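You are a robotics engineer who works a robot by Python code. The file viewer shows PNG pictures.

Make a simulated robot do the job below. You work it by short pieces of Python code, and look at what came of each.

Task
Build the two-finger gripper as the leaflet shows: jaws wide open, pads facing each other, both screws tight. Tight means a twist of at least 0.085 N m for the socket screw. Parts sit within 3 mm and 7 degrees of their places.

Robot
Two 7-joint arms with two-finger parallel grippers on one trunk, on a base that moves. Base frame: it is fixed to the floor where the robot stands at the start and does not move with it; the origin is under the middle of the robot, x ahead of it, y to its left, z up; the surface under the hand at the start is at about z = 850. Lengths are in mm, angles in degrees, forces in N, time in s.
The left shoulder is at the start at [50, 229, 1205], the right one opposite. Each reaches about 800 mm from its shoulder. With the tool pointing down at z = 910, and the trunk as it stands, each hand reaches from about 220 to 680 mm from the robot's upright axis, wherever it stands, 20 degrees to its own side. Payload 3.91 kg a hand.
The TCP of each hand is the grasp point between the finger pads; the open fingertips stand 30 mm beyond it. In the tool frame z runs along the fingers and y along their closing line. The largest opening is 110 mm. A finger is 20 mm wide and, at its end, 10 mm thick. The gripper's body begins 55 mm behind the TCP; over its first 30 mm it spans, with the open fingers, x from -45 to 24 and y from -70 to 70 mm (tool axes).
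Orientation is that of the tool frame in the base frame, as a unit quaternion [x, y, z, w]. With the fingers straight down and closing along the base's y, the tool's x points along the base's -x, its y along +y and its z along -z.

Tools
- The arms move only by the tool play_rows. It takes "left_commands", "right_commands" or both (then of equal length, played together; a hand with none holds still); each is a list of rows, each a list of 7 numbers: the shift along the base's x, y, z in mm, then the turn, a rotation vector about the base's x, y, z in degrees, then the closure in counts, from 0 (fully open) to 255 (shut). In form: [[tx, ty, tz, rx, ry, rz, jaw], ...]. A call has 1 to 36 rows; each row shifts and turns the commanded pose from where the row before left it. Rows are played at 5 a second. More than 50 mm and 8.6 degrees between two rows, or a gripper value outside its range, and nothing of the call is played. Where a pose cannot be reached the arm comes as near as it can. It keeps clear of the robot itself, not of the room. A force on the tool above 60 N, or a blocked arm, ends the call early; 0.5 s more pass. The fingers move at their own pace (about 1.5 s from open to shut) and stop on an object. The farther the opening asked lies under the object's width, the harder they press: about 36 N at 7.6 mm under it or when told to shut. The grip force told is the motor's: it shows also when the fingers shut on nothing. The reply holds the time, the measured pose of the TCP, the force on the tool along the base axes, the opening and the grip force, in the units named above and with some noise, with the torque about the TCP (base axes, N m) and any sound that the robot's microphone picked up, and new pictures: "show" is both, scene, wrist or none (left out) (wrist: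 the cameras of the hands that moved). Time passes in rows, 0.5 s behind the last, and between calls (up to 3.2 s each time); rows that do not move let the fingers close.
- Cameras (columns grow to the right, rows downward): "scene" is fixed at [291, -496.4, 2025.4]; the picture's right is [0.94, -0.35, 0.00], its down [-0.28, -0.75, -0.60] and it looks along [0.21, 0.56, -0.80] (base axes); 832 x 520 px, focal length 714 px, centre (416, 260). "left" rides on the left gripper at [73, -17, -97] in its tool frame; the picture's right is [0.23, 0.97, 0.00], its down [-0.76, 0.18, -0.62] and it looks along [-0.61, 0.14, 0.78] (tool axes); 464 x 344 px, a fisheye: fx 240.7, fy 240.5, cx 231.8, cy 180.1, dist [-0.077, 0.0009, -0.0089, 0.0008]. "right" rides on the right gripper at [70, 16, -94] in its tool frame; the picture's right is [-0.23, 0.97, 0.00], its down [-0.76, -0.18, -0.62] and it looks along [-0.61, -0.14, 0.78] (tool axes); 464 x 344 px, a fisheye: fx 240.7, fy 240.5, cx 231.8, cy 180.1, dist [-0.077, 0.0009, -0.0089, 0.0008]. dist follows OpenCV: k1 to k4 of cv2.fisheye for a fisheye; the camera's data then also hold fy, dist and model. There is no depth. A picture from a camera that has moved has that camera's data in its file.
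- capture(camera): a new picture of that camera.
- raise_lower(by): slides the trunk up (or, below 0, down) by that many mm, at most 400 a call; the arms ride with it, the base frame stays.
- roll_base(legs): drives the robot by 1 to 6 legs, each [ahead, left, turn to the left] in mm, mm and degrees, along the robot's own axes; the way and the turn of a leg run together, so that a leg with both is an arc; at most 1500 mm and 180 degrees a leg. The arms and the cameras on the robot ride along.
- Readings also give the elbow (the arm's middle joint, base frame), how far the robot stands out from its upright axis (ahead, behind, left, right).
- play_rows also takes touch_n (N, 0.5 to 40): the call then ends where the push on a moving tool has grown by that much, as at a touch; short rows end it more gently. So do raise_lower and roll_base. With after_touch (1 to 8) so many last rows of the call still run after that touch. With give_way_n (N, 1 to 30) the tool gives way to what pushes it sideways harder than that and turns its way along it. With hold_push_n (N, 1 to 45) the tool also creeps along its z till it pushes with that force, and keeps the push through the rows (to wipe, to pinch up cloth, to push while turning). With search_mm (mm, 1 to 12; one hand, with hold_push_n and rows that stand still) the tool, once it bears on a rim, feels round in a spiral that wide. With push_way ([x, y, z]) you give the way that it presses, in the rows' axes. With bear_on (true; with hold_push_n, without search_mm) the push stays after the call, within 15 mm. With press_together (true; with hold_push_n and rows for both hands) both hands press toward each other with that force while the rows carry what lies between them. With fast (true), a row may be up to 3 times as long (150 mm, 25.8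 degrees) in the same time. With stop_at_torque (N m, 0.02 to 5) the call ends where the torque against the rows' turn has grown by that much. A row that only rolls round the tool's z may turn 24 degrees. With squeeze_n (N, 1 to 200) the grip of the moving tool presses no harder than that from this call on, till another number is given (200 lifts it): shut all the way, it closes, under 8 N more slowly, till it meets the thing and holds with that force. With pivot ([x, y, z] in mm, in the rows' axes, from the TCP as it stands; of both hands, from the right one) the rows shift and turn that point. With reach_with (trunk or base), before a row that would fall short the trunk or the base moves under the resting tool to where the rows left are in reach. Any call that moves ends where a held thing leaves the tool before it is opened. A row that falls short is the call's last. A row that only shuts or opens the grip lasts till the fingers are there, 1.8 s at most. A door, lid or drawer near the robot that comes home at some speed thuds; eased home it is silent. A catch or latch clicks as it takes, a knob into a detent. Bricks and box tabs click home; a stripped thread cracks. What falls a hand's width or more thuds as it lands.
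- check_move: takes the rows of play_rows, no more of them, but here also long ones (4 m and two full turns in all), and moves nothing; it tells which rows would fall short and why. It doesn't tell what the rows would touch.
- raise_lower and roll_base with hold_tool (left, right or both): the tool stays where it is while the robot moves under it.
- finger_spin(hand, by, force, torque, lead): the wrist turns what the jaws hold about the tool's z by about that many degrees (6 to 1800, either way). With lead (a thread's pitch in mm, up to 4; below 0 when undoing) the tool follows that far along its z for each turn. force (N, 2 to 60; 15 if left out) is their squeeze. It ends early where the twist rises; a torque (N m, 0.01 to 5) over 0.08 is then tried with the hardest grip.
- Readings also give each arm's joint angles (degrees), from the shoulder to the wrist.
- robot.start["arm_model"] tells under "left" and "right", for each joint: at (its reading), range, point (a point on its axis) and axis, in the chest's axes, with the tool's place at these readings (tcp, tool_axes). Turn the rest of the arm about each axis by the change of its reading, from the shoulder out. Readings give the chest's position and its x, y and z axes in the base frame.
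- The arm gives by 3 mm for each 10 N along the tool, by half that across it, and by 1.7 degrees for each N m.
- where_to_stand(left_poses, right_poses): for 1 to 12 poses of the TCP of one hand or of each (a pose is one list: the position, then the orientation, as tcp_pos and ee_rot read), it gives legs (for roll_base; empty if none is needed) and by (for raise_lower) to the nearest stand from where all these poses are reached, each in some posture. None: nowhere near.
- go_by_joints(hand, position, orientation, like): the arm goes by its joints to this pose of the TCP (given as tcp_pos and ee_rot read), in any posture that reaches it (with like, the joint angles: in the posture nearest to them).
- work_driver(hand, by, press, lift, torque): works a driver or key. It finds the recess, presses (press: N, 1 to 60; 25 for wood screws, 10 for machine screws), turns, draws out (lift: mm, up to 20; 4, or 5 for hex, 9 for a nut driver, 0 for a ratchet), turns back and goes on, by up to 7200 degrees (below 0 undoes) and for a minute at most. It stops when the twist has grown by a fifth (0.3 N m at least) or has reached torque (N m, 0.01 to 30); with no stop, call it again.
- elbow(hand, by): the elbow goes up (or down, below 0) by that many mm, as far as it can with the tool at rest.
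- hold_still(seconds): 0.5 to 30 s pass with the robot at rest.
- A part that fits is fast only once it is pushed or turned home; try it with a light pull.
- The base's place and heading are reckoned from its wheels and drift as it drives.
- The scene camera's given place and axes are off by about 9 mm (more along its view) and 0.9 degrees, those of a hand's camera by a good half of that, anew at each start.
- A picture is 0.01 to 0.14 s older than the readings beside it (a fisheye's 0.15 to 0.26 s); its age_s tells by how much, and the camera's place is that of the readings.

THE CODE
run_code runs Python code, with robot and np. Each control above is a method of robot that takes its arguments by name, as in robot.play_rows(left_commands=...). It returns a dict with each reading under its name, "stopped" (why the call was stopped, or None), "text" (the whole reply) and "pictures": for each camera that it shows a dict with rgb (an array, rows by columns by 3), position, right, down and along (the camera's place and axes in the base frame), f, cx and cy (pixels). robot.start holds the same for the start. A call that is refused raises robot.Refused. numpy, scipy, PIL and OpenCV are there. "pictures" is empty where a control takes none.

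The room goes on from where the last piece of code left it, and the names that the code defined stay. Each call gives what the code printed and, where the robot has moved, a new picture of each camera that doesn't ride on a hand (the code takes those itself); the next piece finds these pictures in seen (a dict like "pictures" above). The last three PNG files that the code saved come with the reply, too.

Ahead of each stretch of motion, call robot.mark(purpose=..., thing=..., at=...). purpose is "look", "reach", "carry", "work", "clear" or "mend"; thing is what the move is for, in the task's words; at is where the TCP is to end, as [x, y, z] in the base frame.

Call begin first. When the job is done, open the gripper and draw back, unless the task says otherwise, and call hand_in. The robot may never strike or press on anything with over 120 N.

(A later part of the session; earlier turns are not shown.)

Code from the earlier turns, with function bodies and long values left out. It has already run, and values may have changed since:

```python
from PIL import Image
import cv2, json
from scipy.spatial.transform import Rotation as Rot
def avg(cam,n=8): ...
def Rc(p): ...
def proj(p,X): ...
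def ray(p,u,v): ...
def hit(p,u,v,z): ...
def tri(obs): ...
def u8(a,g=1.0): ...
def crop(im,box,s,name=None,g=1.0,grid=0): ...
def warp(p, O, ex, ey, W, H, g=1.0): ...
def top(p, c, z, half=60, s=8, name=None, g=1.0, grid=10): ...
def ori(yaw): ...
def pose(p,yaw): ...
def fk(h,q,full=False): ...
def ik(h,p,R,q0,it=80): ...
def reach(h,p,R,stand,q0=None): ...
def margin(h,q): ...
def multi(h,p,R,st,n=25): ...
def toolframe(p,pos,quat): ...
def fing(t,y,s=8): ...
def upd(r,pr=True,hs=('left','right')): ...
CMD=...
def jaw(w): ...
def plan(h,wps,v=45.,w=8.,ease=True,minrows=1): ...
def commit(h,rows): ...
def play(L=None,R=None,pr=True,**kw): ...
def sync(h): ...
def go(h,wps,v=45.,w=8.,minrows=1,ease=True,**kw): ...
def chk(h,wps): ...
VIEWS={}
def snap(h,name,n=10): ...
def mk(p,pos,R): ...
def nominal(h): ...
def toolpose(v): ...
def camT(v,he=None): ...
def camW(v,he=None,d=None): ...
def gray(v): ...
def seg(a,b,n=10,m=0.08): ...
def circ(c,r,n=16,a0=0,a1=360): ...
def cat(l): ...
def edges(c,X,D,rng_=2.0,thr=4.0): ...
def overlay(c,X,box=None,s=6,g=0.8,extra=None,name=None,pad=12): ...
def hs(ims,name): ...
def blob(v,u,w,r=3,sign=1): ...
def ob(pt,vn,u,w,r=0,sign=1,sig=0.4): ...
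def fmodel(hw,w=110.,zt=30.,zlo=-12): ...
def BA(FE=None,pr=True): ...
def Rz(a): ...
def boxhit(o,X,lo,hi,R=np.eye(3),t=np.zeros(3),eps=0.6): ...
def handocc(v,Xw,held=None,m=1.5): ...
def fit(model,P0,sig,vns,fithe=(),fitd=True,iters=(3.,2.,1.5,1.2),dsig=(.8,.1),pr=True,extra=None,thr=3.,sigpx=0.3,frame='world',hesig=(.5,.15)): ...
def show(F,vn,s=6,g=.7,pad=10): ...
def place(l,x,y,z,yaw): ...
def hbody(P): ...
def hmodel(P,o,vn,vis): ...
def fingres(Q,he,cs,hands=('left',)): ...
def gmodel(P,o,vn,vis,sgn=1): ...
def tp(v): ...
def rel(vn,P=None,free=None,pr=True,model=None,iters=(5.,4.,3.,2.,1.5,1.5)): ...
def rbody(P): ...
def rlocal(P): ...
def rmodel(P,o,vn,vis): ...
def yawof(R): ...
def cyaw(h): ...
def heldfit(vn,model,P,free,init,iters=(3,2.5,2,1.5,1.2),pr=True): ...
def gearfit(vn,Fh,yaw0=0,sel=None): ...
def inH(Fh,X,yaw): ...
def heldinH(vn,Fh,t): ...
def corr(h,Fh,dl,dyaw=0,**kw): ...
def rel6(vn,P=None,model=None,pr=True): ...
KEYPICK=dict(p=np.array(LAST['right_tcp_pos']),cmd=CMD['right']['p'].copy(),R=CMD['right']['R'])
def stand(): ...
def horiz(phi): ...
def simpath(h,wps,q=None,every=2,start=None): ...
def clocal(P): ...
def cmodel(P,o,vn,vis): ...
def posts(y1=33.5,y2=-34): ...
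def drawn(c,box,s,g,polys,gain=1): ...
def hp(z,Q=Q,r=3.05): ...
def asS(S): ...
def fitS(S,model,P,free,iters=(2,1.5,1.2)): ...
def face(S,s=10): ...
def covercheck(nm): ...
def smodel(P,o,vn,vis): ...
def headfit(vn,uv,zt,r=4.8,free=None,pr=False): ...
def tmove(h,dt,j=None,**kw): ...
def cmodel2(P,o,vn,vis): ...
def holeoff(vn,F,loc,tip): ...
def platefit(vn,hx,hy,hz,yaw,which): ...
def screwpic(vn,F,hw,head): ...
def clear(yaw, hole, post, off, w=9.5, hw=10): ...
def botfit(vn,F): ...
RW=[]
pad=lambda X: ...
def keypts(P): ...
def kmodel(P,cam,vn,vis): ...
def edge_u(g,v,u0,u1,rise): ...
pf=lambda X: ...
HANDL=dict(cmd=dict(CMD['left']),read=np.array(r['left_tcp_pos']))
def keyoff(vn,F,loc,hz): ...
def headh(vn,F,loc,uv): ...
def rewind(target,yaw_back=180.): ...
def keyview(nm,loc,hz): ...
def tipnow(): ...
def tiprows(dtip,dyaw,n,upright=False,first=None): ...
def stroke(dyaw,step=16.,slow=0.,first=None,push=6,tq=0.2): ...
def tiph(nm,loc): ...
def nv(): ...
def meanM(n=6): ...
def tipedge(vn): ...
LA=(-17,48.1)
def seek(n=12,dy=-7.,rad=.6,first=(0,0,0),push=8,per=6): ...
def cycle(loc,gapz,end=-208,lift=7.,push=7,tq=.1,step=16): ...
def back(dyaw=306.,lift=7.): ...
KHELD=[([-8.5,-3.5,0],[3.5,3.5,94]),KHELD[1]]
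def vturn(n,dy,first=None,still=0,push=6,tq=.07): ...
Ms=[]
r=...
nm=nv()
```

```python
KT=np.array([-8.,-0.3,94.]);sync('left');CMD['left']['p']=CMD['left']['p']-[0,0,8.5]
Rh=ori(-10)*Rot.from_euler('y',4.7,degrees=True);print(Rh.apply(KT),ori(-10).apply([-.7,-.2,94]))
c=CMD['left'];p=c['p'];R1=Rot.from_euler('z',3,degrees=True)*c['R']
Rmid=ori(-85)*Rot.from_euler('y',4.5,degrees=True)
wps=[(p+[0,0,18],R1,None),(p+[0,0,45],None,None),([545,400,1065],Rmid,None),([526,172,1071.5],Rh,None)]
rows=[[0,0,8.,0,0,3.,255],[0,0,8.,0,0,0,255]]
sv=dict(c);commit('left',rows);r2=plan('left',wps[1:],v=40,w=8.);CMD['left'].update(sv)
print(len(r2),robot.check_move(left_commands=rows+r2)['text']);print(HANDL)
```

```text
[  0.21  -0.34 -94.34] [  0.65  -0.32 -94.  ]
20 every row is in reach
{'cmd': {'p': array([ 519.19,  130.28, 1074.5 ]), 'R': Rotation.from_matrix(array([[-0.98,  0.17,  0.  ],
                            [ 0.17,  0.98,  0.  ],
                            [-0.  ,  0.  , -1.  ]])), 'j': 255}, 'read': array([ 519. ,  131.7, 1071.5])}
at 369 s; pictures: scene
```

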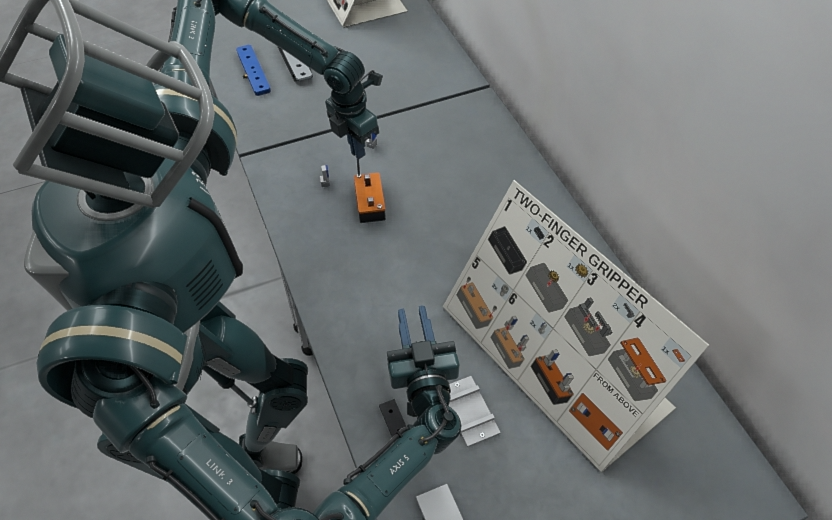

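```python
robot.mark(purpose='carry',thing='hex key',at=[526,172,1071.5])
r=play(L=rows+r2)
vL=snap('left','L91',12);vR=snap('right','R8',12)
hs([crop(vL,(170,60,320,200),5,g=.7,grid=10),crop(vR,(120,0,350,220),3,g=.7,grid=20)],'a.png')
hs([crop(VIEWS[k],(120,0,350,220),3,g=.7,grid=20) for k in ('R6','R7')],'b.png');tipedge('L91')
```

```text
t 373.7 stopped: None
  left [525.4, 173.7, 1070.5] rpy [ -0.3   4.2 -10.5] F [0.3, 0.0, 0.3] M [-0.02, 0.01, 0.0] w 4.9 35.7 q [ 90.  22. -81.  98.  96. -99.  86.]
  > left joints allow a turn about the tool's z of: [250.0, -90.0]
L91 cam in cmd frame [ 76.48 -15.68 -97.76] in read frame [ 74.73 -18.27 -99.37] cmd [ 526.   172.  1071.5]
R8 cam in cmd frame [ 71.6   15.49 -93.  ] in read frame [ 72.07  15.97 -92.9 ] cmd [515. 110. 995.]
L91
[[136 136 136 136 135 135 135 135 134 135 134]
 [135 136 136 136 136 136 135 135 135 135 134]
 [136 136 136 136 136 136 135 135 135 135 134]
 [136 136 135 135 136 135 135 134 134 134 134]
 [136 136 135 135 135 135 135 134 134 135 134]
 [136 136 135 135 135 135 134 134 134 134 134]
 [136 136 135 135 135 135 135 134 134 134 134]
 [136 136 136 136 135 135 135 134 134 134 135]
 [136 136 136 136 136 135 135 135 134 134 134]
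 [137 136 136 136 136 136 135 135 135 135 134]
 [137 137 138 136 135 135 136 136 134 134 134]
 [138 137 134 129 125 126 134 136 135 134 133]
 [137 120  88  76  75  85 112 128 135 134 133]]
at 374 s; pictures: scene, a.png, b.png
```

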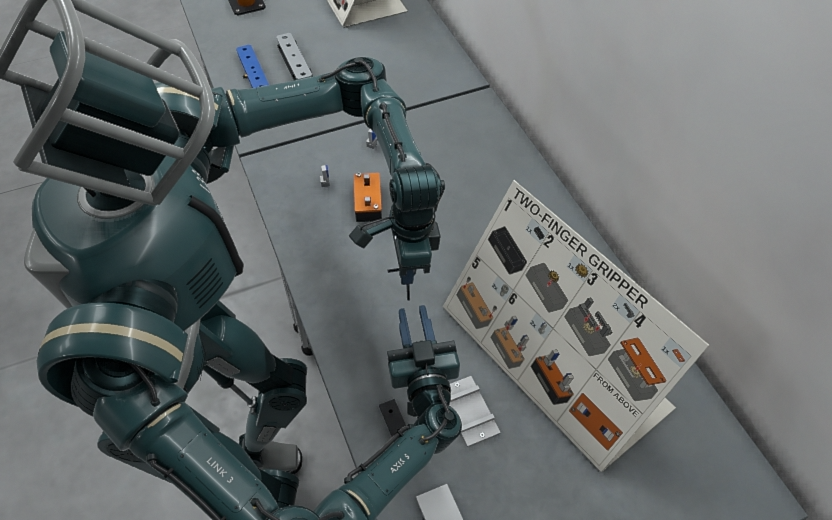

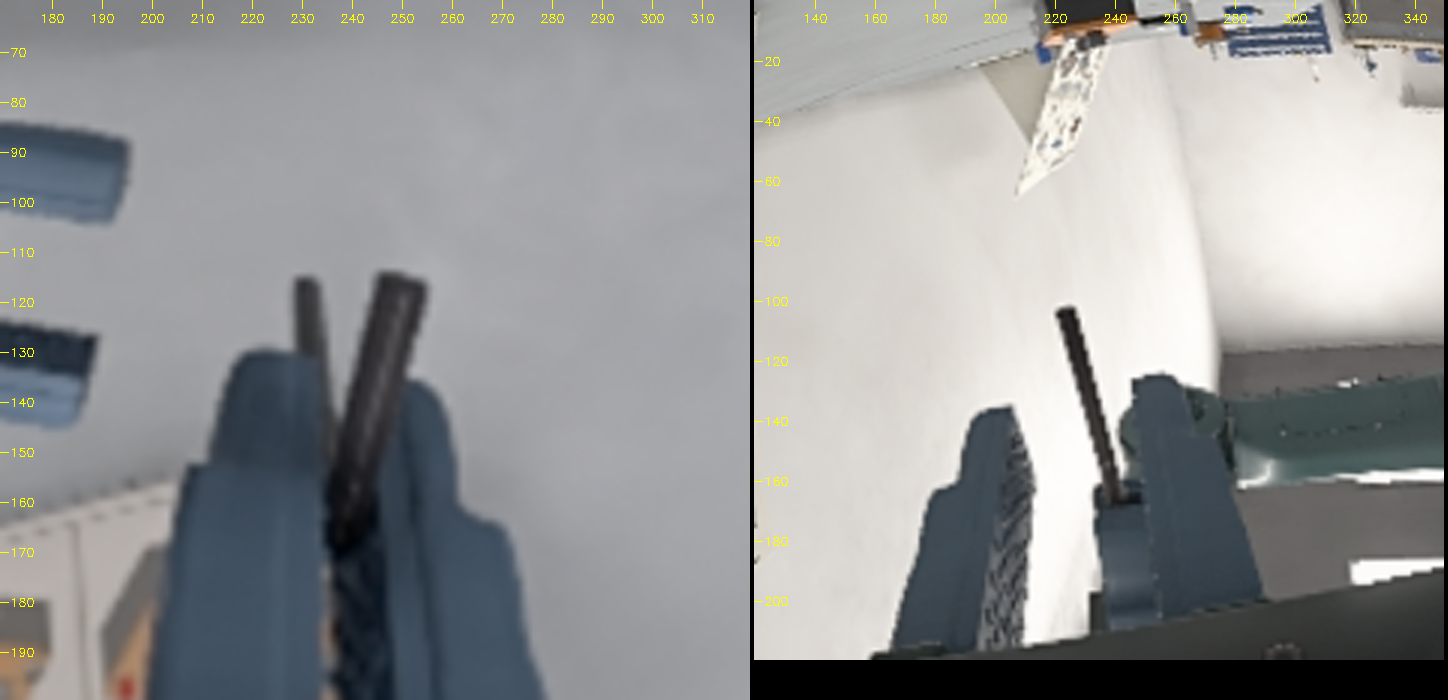

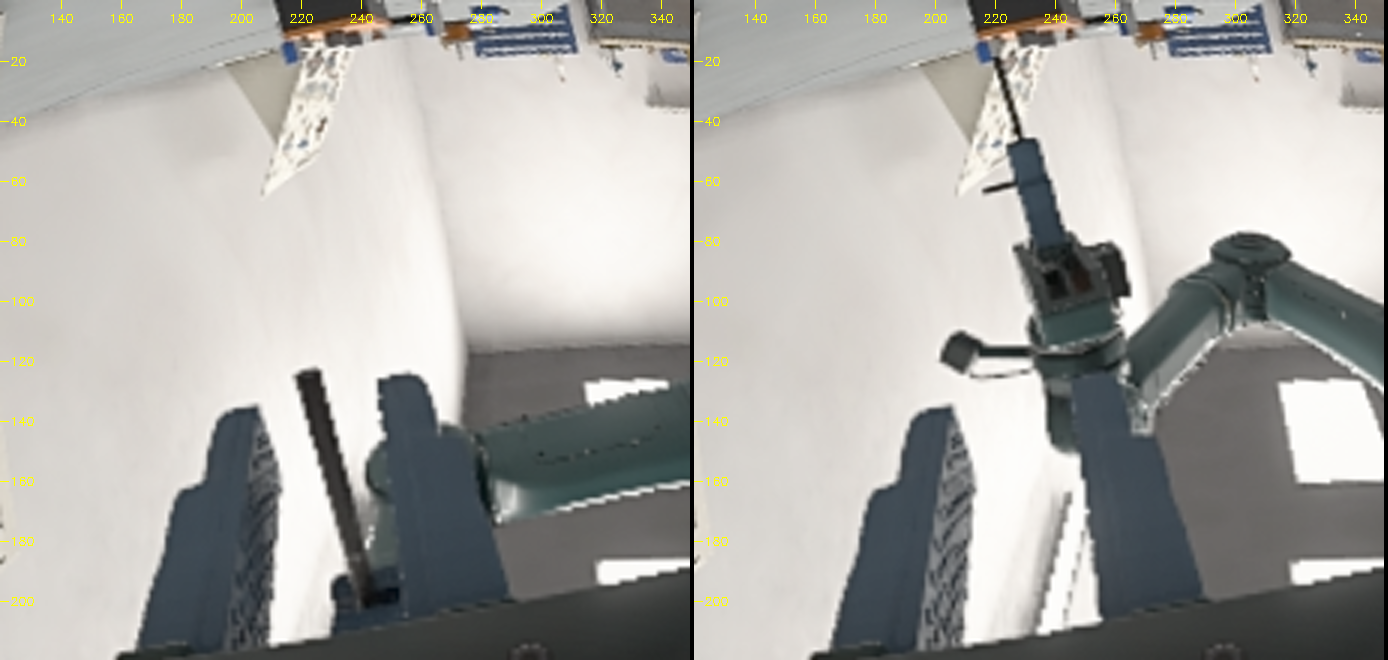

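```python
cL=camW(VIEWS['L91']);cR=camW(VIEWS['R8']);X,e=tri([(cL,230.8,117.2),(cR,223.6,103.2)]);T,Rr=toolpose(VIEWS['R8']);print(X,e,(X-T)@Rr)
TL,RL=toolpose(VIEWS['L91']);print('tip in left',(X-TL)@RL)
c6=camT(VIEWS['R6']);c8=camT(VIEWS['R8'])
for nm,cc,uv,z in (('R6',c6,(222.4,124.6),21.6),('R6top',c6,(243,198),21.6),('R8',c8,(223.6,103.2),62),('R8top',c8,(240,164),62)):
    print(nm,hit(cc,uv[0],uv[1],z))
print(KEYPICK);print([(np.round(w[0]),np.round(w[1].as_rotvec(degrees=True)) if hasattr(w[1],'as_rotvec') else w[1]) for w in RW])
```

```text
[526.81 172.51 977.84] [np.float64(0.43768126939325425), np.float64(0.43768126939311575)] [15.97  0.31 63.61]
tip in left [-9.54 -0.38 94.03]
R6 [17.61  0.25 21.6 ]
R6top [-43.03   0.54  21.6 ]
R8 [16.38  0.06 62.  ]
R8top [-40.87   0.47  62.  ]
{'p': array([ 443.8, -102.8,  886.1]), 'cmd': array([ 442.5, -104.5,  887. ]), 'R': Rotation.from_matrix(array([[-0.04,  1.  ,  0.  ],
                            [ 1.  ,  0.04,  0.  ],
                            [ 0.  ,  0.  , -1.  ]]))}
[(array([ 443., -227.,  981.]), array([-136., -103.,  -12.])), (array([ 458., -165.,  969.]), array([-140.,  -74.,  -18.])), (array([ 470., -106.,  964.]), array([-138.,  -44.,  -16.])), (array([479., -50., 965.]), array([-131.,  -15.,   -9.])), (array([487.,  -0., 972.]), array([-119.,   12.,    4.])), (array([495.,  43., 980.]), array([-103.,   36.,   21.])), (array([504.,  79., 989.]), array([-84.,  57.,  41.])), (array([515., 110., 995.]), array([-62.,  74.,  62.]))]
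at 374 s; pictures: none, as the robot has not moved
```

```python
robot.mark(purpose='carry',thing='hex key',at=[518.5,132.5,1069.5])
p=CMD['left']['p']
Lr=plan('left',[(p+[-7.2,-40.8,-1.2],None,None)],v=14)
jr=CMD['right']['j']
Rr_=[[0,0,0,0,0,0,jr]]*(len(Lr)+1)+[[0,0,0,0,0,0,255]]*3
r=play(L=Lr,R=Rr_)
vR=snap('right','R9',8);vL=snap('left','L92',8)
hs([crop(vL,(150,60,320,200),4,g=.7,grid=10),crop(vR,(120,60,350,220),3,g=.7,grid=20)],'a.png')
```

```text
t 376.0 stopped: None
  left [518.6, 131.8, 1069.3] rpy [ -0.1   4.6 -10.6] F [0.0, 0.2, -0.2] M [0.01, 0.06, -0.01] w 4.9 35.6 q [ 91.  14. -81.  90.  95. -99.  86.]
  right [515.1, 110.0, 995.4] rpy [-94.9 -89.8 175.1] F [-0.5, 0.1, -0.1] M [-0.04, -0.11, 0.01] w 4.3 36.1 q [ 65.  41. -92.  88.  -4.  52.  65.]
  > left joints allow a turn about the tool's z of: [250.0, -80.0]
  > right joints allow a turn about the tool's z of: [140.0, -270.0]
R9 cam in cmd frame [ 69.7   15.28 -93.58] in read frame [ 70.01  15.87 -93.58] cmd [515. 110. 995.]
L92 cam in cmd frame [ 74.61 -15.76 -97.51] in read frame [ 74.05 -17.11 -98.66] cmd [ 518.8  131.2 1070.3]
at 376 s; pictures: scene, a.png
```

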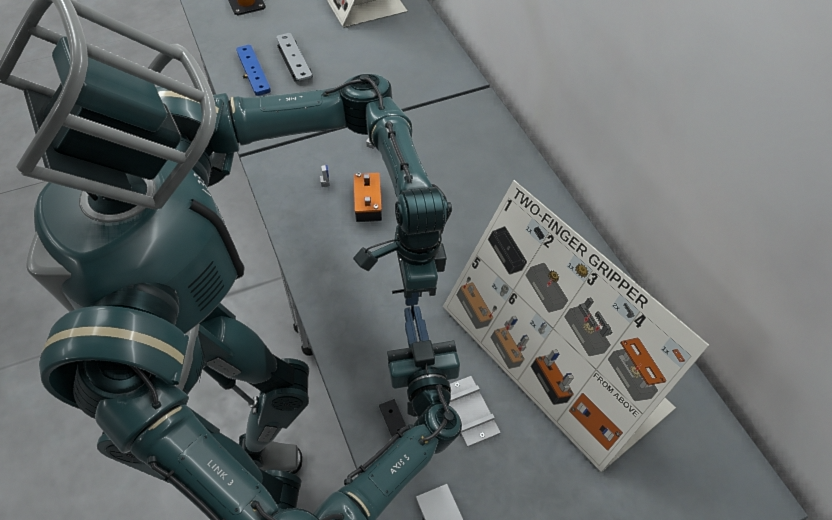

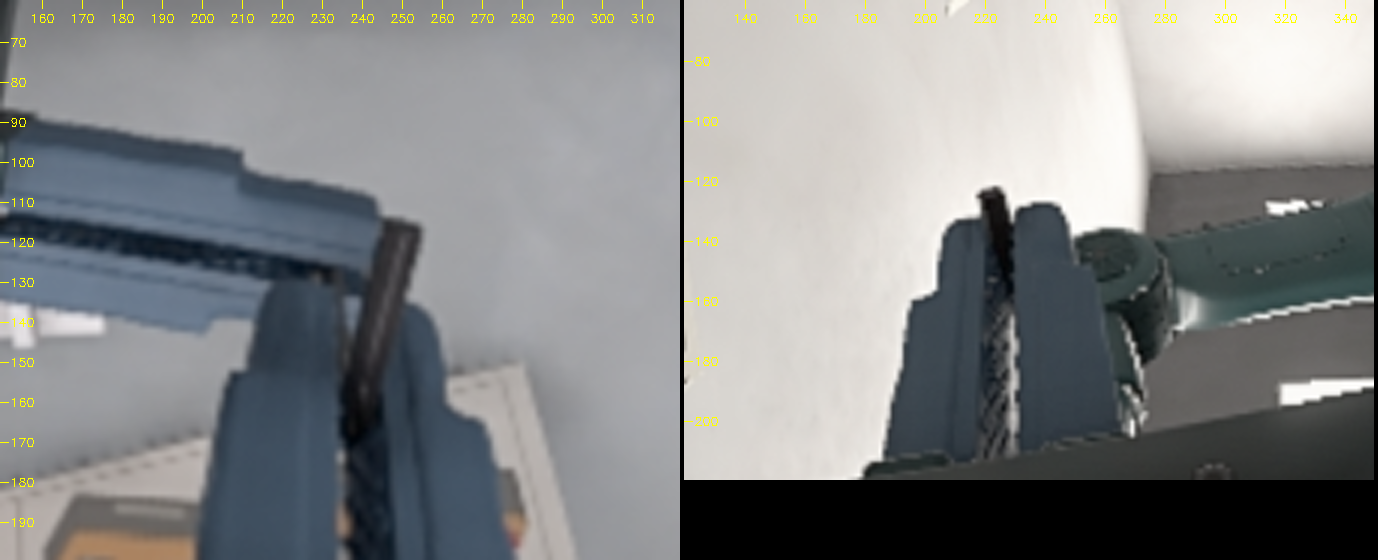

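```python
def around(vn,X,half=28,s=5,g=.75):
    c=camW(VIEWS[vn]) if vn[0] in 'LR' else VIEWS[vn];u,v=proj(c,np.array(X,float)).astype(int)
    if not(half<u<464-half and half<v<344-half): return None
    o=crop(c,(u-half,v-half,u+half,v+half),s,g=g,grid=10).copy();cv2.putText(o,vn,(120,275),0,.6,(0,255,0),2);return o
def sheet(X,vns,name,n=5):
    ims=[around(k,X) for k in vns];ims=[i for i in ims if i is not None]
    while len(ims)%n: ims.append(np.zeros_like(ims[0]))
    Image.fromarray(np.vstack([np.hstack(ims[i:i+n]) for i in range(0,len(ims),n)])).save(name)
vns=['L55','L56','L58','L61','L62','L67','L68','L69','L70','L71','L74','L81','L82','L84','L86','L88','L90']
sheet([487,605,878],vns,'a.png');sheet([622,690,878],vns,'b.png')
```

```text
at 376 s; pictures: a.png, b.png
```

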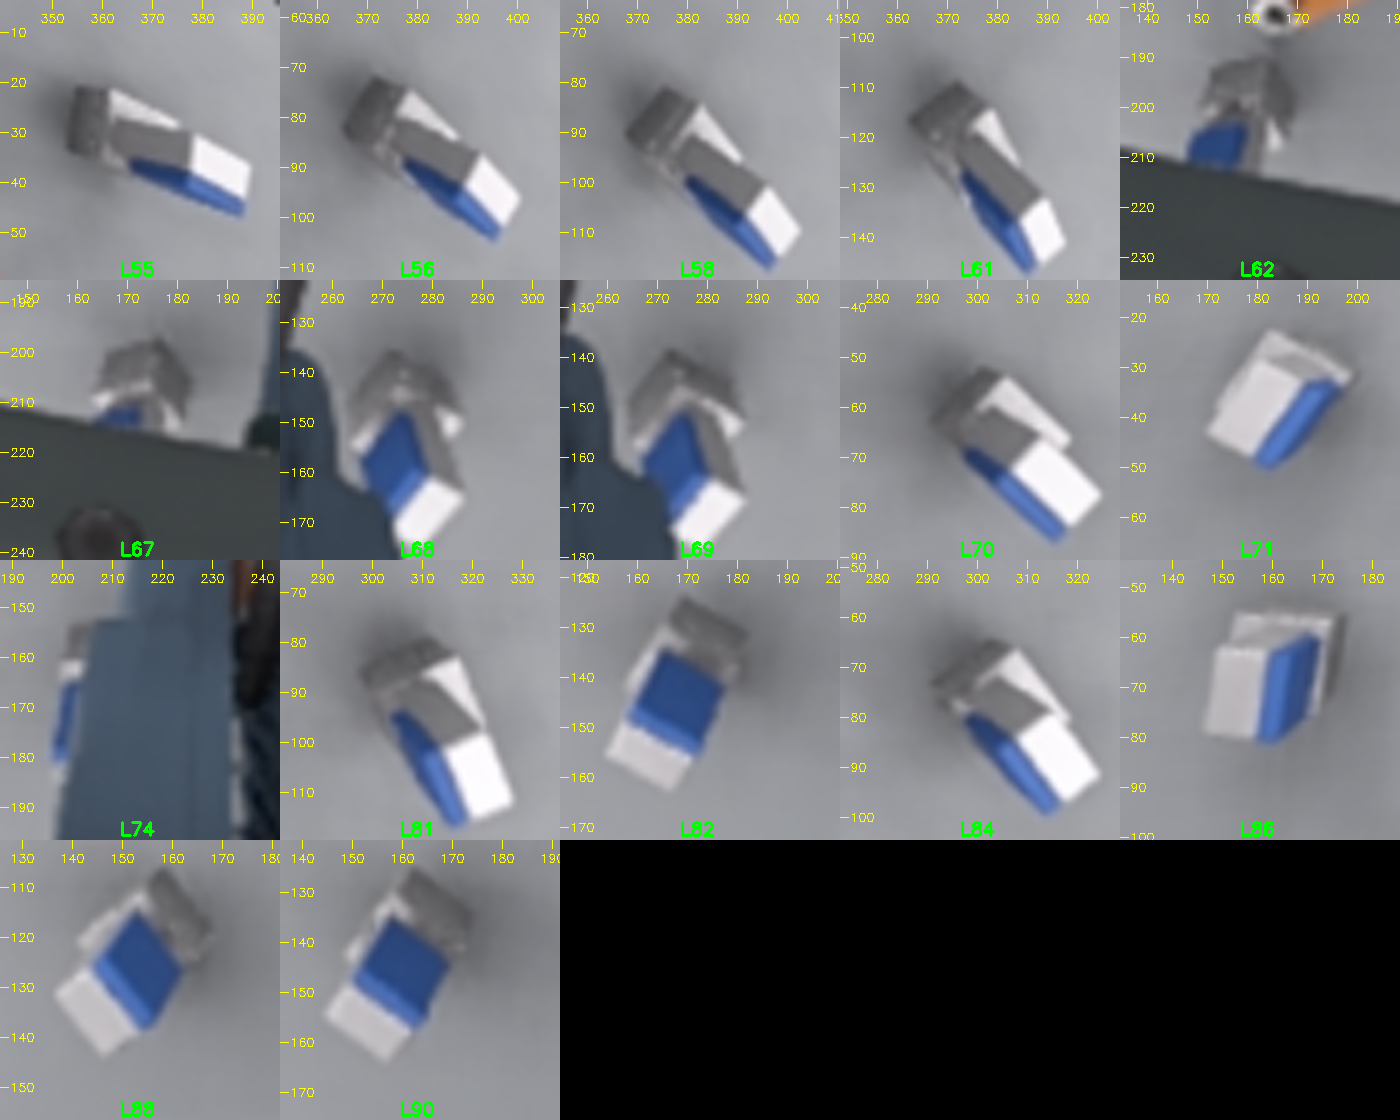

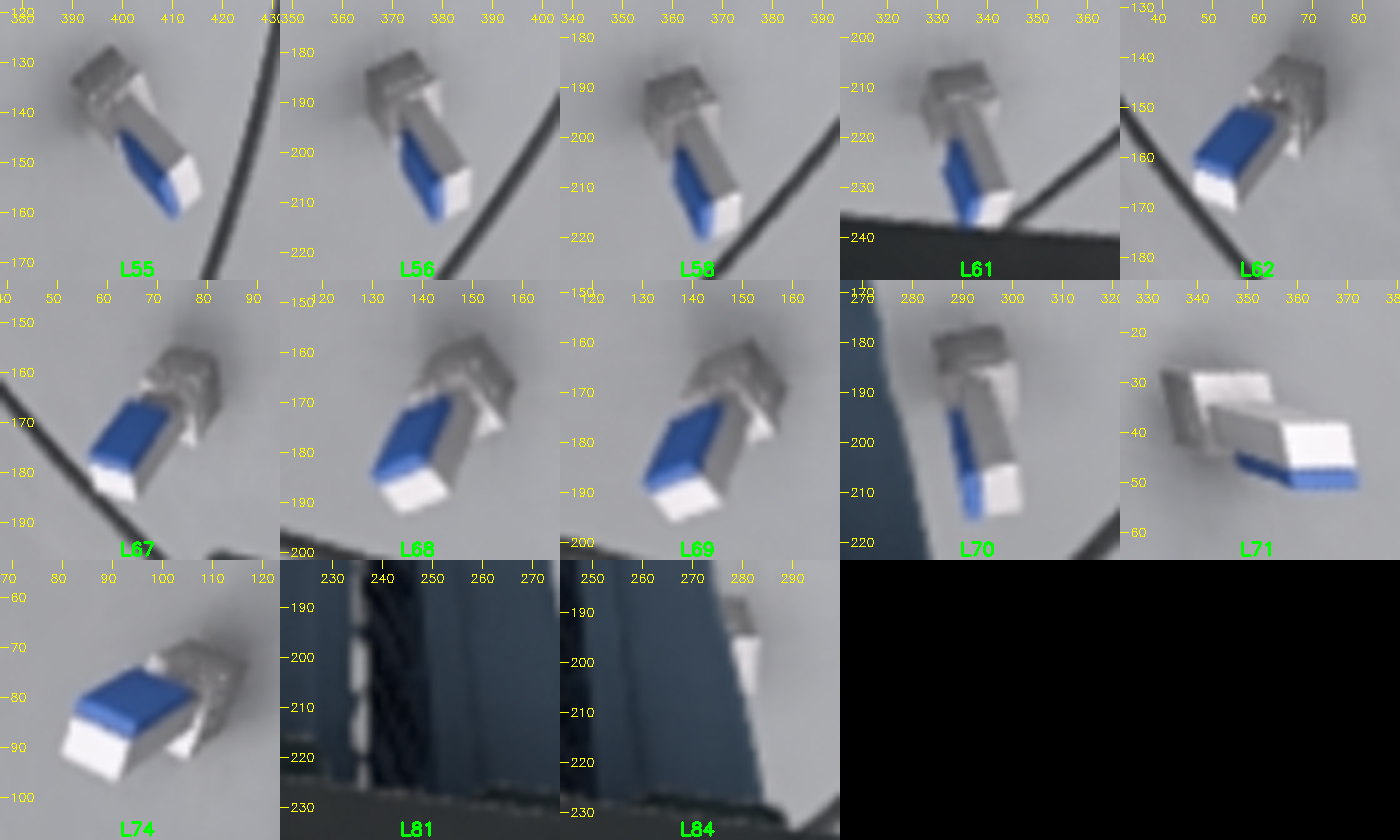

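```python
def jboxes(P):
    return [([-P['sa'],-P['sb'],0],[P['sa'],P['sb'],P['h1']]),([P['b0'],-P['bw'],P['h1']],[P['b1'],P['bw'],P['h2']]),([P['b1'],-P['pw'],P['pz']],[P['p1'],P['pw'],P['h2']])]
def jlocal(P):
    l=[]
    for k,(lo,hi) in enumerate(jboxes(P)):
        cs=[(lo[0],lo[1]),(hi[0],lo[1]),(hi[0],hi[1]),(lo[0],hi[1])]
        for i in range(4):
            a,b=cs[i],cs[(i+1)%4]
            if not(k==2 and i==3): l.append(seg([*a,hi[2]],[*b,hi[2]],4,.2))
            if not(k==2 and i==3): l.append(seg([*a,lo[2]],[*b,lo[2]],4,.2))
            if not(k==1 and i in(1,2)): l.append(seg([*a,lo[2]],[*a,hi[2]],5 if k else 3,.15))
    return l
def jone(P,o,vis,s=''):
    x,y,z,yaw=P['x'+s],P['y'+s],P['z'+s] if 'z'+s in P else P['z'],P['yaw'+s]
    X,D=place(jlocal(P),x,y,z,yaw)
    if not vis: return X,D,None
    return X,D,~np.any([boxhit(o,X,lo,hi,Rz(yaw),np.array([x,y,z]),.08) for lo,hi in jboxes(P)],0)
def jmodel(P,o,vn,vis):
    X,D,ok=jone(P,o,vis);return (X,D,ok) if vis else (X,D)
# first guess of the tops by triangulation
cw={k:camW(VIEWS[k]) for k in vns}
print(tri([(cw['L55'],384,37.5),(cw['L56'],393,94.5),(cw['L70'],316.5,75),(cw['L71'],179,38),(cw['L86'],152.5,70),(cw['L88'],146,133),(cw['L82'],163,157)]))
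print(tri([(cw['L55'],412.5,153.5),(cw['L68'],138,187.5),(cw['L70'],297.5,209.5),(cw['L71'],364,42),(cw['L74'],87.5,90),(cw['L62'],50.5,166)]))
for k,a,b in (('L71',(179.5,50),(194,33)),('L86',(158,81),(158,62))): print(k,hit(cw[k],*a,905),hit(cw[k],*b,905))
print(hit(cw['L71'],358,47,905),hit(cw['L71'],371.5,47,905),hit(cw['L71'],357,38,905))
print(hit(cw['L70'],307,73.5,905),hit(cw['L70'],319,82,905),hit(cw['L70'],313.5,67.5,905))
```

```text
(array([487.86, 611.31, 899.32]), [np.float64(0.3916955030853064), np.float64(2.787822178284059), np.float64(2.6044786777952673), np.float64(0.8864810690186431), np.float64(0.7820711616894428), np.float64(1.7071968654520366), np.float64(2.63551596828584)])
(array([621.5 , 690.45, 899.36]), [np.float64(1.6856621288128906), np.float64(2.4836020383755044), np.float64(1.278828436095099), np.float64(0.6110099169271078), np.float64(1.829825025419411), np.float64(4.580290370191333)])
L71 [492.66 602.28 905.  ] [497.17 619.48 905.  ]
L86 [493.99 603.49 905.  ] [494.19 619.42 905.  ]
[615.86 679.81 905.  ] [627.13 689.94 905.  ] [610.59 686.53 905.  ]
[491.52 604.3  905.  ] [491.84 617.04 905.  ] [483.91 606.06 905.  ]
at 376 s; pictures: none, as the robot has not moved
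```

```python
JP=dict(x=488.5,y=611.3,z=849.5,yaw=-2.,sa=9,sb=9,h1=17,b0=-4.5,b1=3.5,bw=7.5,h2=50,pw=7.5,p1=6.5,pz=26)
def tipalign(vn,Xtop,uv):
    # shift the view's pose so that Xtop falls on uv
    v=VIEWS[vn];v['d']=None;c=camW(v);d=ray(c,*uv);o=c['position'];q=o+d*((Xtop-o)@d);v['d']=np.r_[Xtop-q,0,0,0]
obs1={'L55':(384,37.5),'L56':(393,94.5),'L70':(316.5,75),'L71':(179,38),'L86':(152.5,70),'L88':(146,133),'L82':(163,157),'L68':(279,169),'L81':(321,107),'L84':(317,88)}
obs2={'L55':(412.5,153.5),'L68':(138,187.5),'L70':(297.5,209.5),'L71':(364,42),'L74':(87.5,90),'L62':(50.5,166),'L56':(382.8,207.5),'L67':(67,181.5)}
def jfit(obs,Xtop,P0,free):
    # per-view shifts as model parameters
    for vn,uv in obs.items(): tipalign(vn,np.array(Xtop),uv);VIEWS[vn]['held']=KHELD
    P=dict(P0);sig=dict(free)
    for vn in obs:
        for k,s in(('dx',1.),('dy',1.),('dz',1.5),('dw',.4)): P[k+vn]=0;sig[k+vn]=s
    def m(P,o,vn,vis):
        Q=dict(P);Q['x']+=P['dx'+vn];Q['y']+=P['dy'+vn];Q['z']+=P['dz'+vn];Q['yaw']+=P['dw'+vn];return jmodel(Q,o,vn,vis)
    F=fit(m,P,sig,list(obs),fitd=False,iters=(2.5,2,1.5,1.2),pr=False,thr=5)
    print({k:round(float(F['P'][k]),2) for k in free});return F
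shape=dict(sa=2,sb=2,h1=3,b0=2,b1=2,bw=2,h2=3,pw=2,p1=2,pz=4)
F1=jfit(obs1,[487.86,611.31,899.3],JP,dict(x=2,y=2,yaw=5,**shape))
def jsheet(F,name):
    ims=[show(F,k,9,g=.75,pad=5) for k in F['E']];H=max(i.shape[0] for i in ims);W=max(i.shape[1] for i in ims)
    ims=[np.pad(i,((0,H-i.shape[0]),(0,W-i.shape[1]),(0,0))) for i in ims]
    while len(ims)%4: ims.append(np.zeros_like(ims[0]))
    Image.fromarray(np.vstack([np.hstack(ims[i:i+4]) for i in range(0,len(ims),4)])).save(name)
jsheet(F1,'a.png')
JP2=dict(JP);JP2.update({k:F1['P'][k] for k in shape});JP2.update(x=621.8,y=690.1,yaw=-48.)
F2=jfit(obs2,[621.5,690.45,899.3],JP2,dict(x=2,y=2,yaw=5,**shape));jsheet(F2,'b.png')
```

```text
{'x': 488.59, 'y': 611.15, 'yaw': -9.67, 'sa': 6.38, 'sb': 9.51, 'h1': 17.26, 'b0': -5.44, 'b1': 3.34, 'bw': 7.49, 'h2': 49.26, 'pw': 7.62, 'p1': 7.36, 'pz': 26.44}
{'x': 623.07, 'y': 690.34, 'yaw': -46.77, 'sa': 6.24, 'sb': 9.56, 'h1': 16.84, 'b0': -5.87, 'b1': 2.89, 'bw': 7.59, 'h2': 49.0, 'pw': 7.56, 'p1': 6.84, 'pz': 26.12}
at 376 s; pictures: a.png, b.png
```

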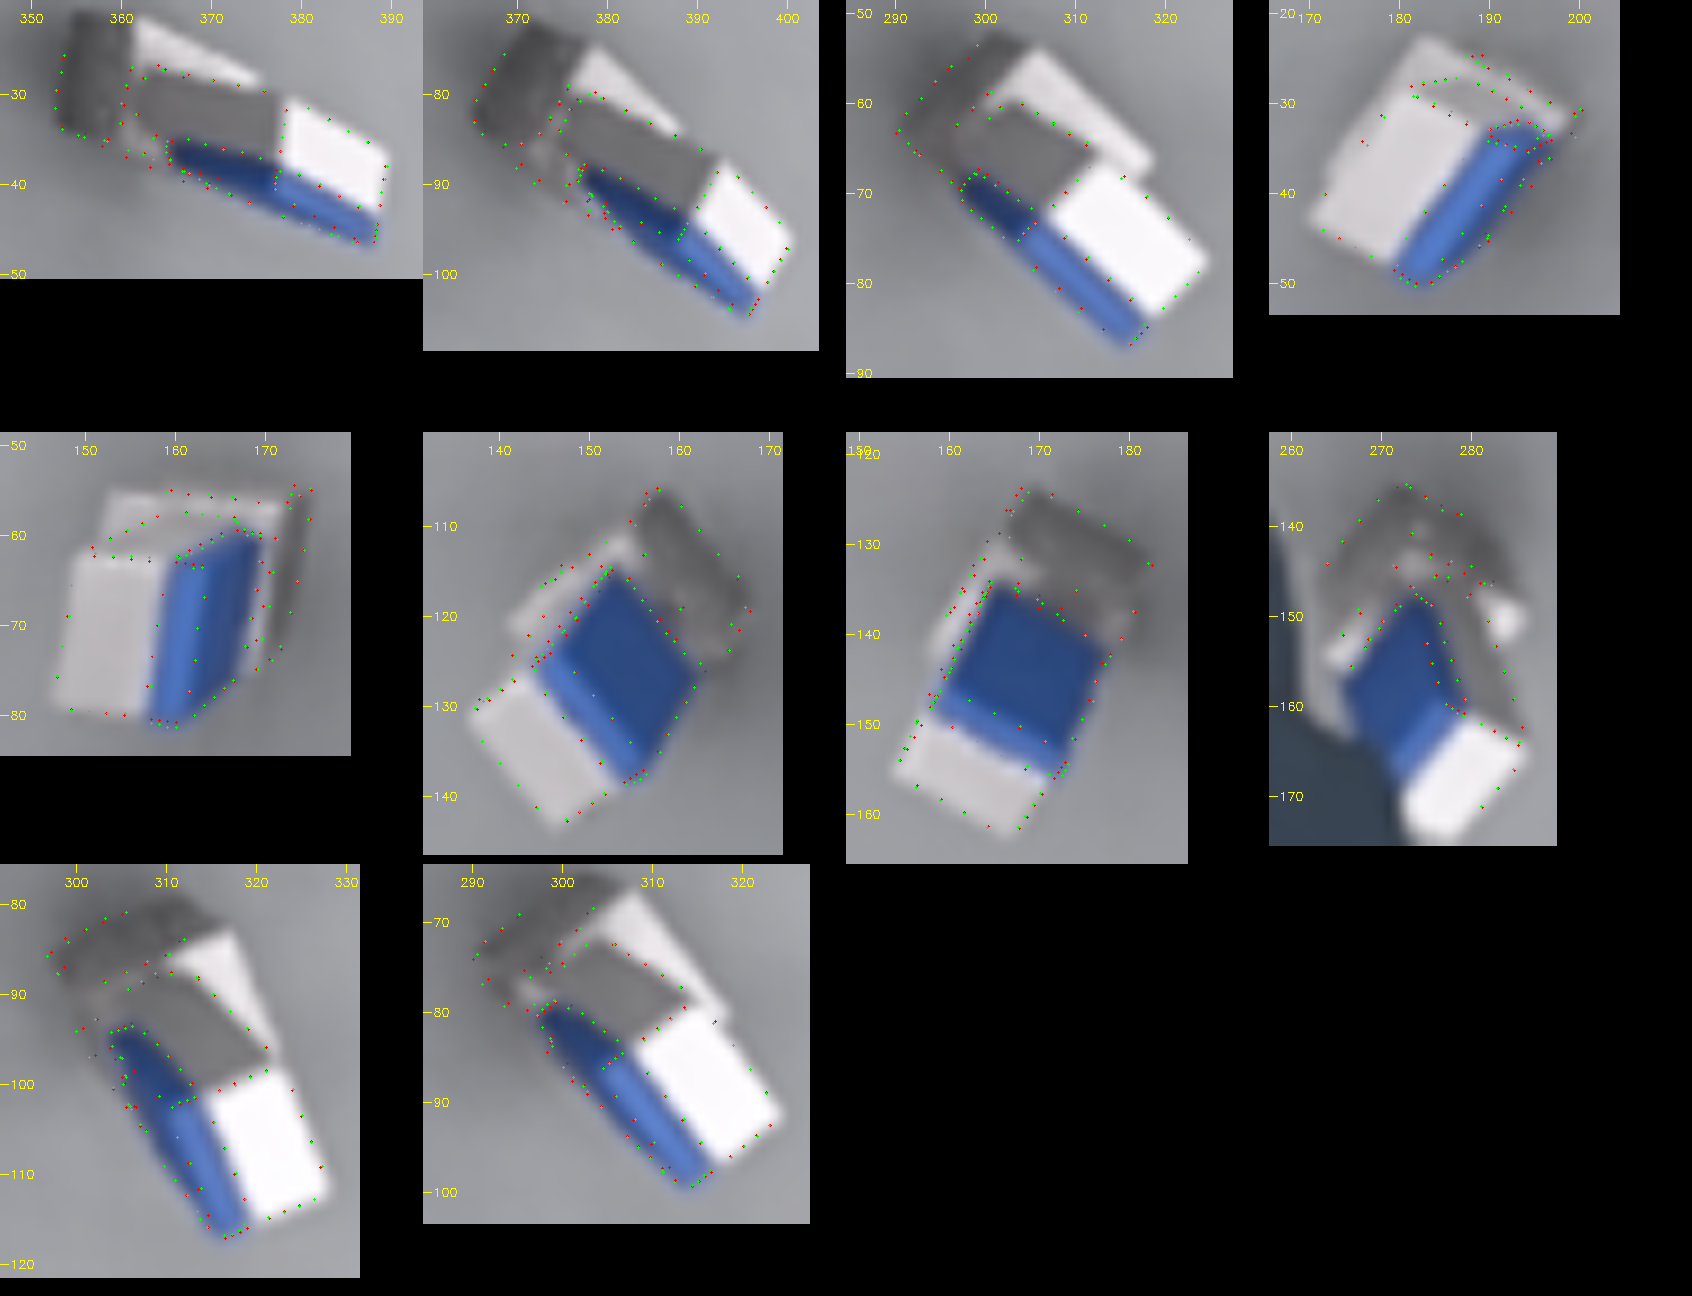

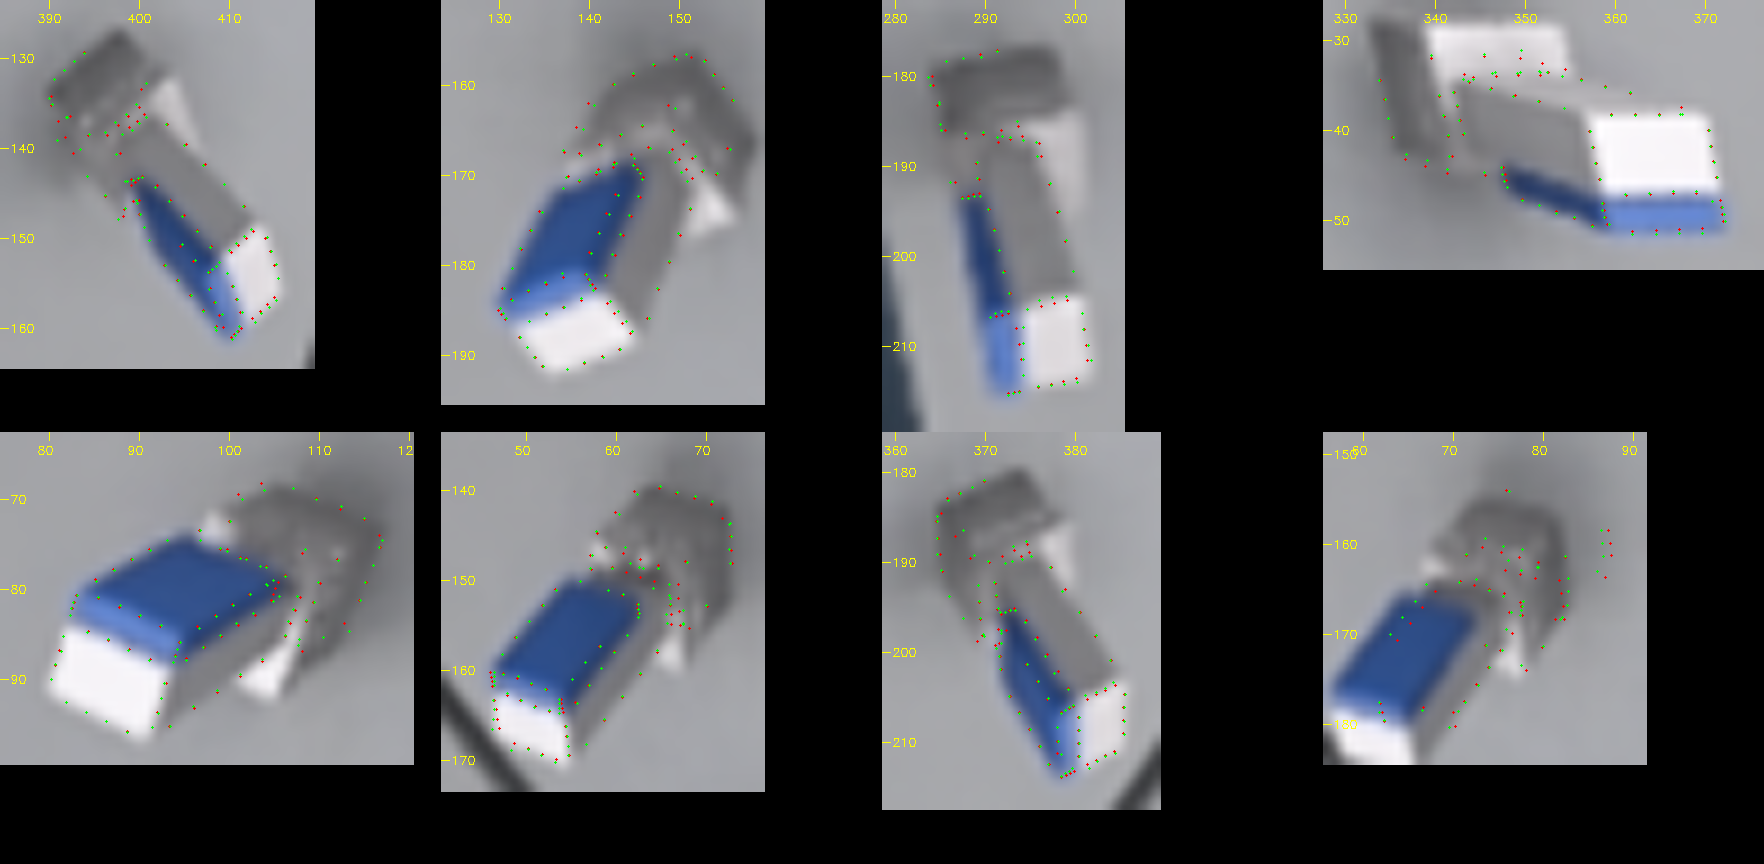

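```python
obs2.pop('L67');
JP=dict(x=485.5,y=611.7,z=849.5,yaw=-9.7,sa=9.5,sb=9.5,h1=17,b0=-2.4,b1=6.3,bw=7.5,h2=49.2,pw=7.5,p1=10.3,pz=26.3)
F1=jfit(obs1,[487.56,611.31,898.8],JP,dict(x=2,y=2,yaw=5,**shape));jsheet(F1,'a.png')
JP2=dict(JP);JP2.update({k:F1['P'][k] for k in shape});JP2.update(x=620.7,y=692.8,yaw=-46.8)
F2=jfit(obs2,[622,691.3,898.7],JP2,dict(x=2,y=2,yaw=5,**shape));jsheet(F2,'b.png')
```

```text
{'x': 485.7, 'y': 611.49, 'yaw': -9.59, 'sa': 9.09, 'sb': 9.38, 'h1': 17.38, 'b0': -2.7, 'b1': 6.08, 'bw': 7.49, 'h2': 49.35, 'pw': 7.62, 'p1': 10.11, 'pz': 26.52}
{'x': 621.22, 'y': 692.88, 'yaw': -46.85, 'sa': 9.22, 'sb': 9.59, 'h1': 17.09, 'b0': -2.91, 'b1': 5.87, 'bw': 7.62, 'h2': 49.01, 'pw': 7.53, 'p1': 9.81, 'pz': 26.1}
at 376 s; pictures: a.png, b.png
```

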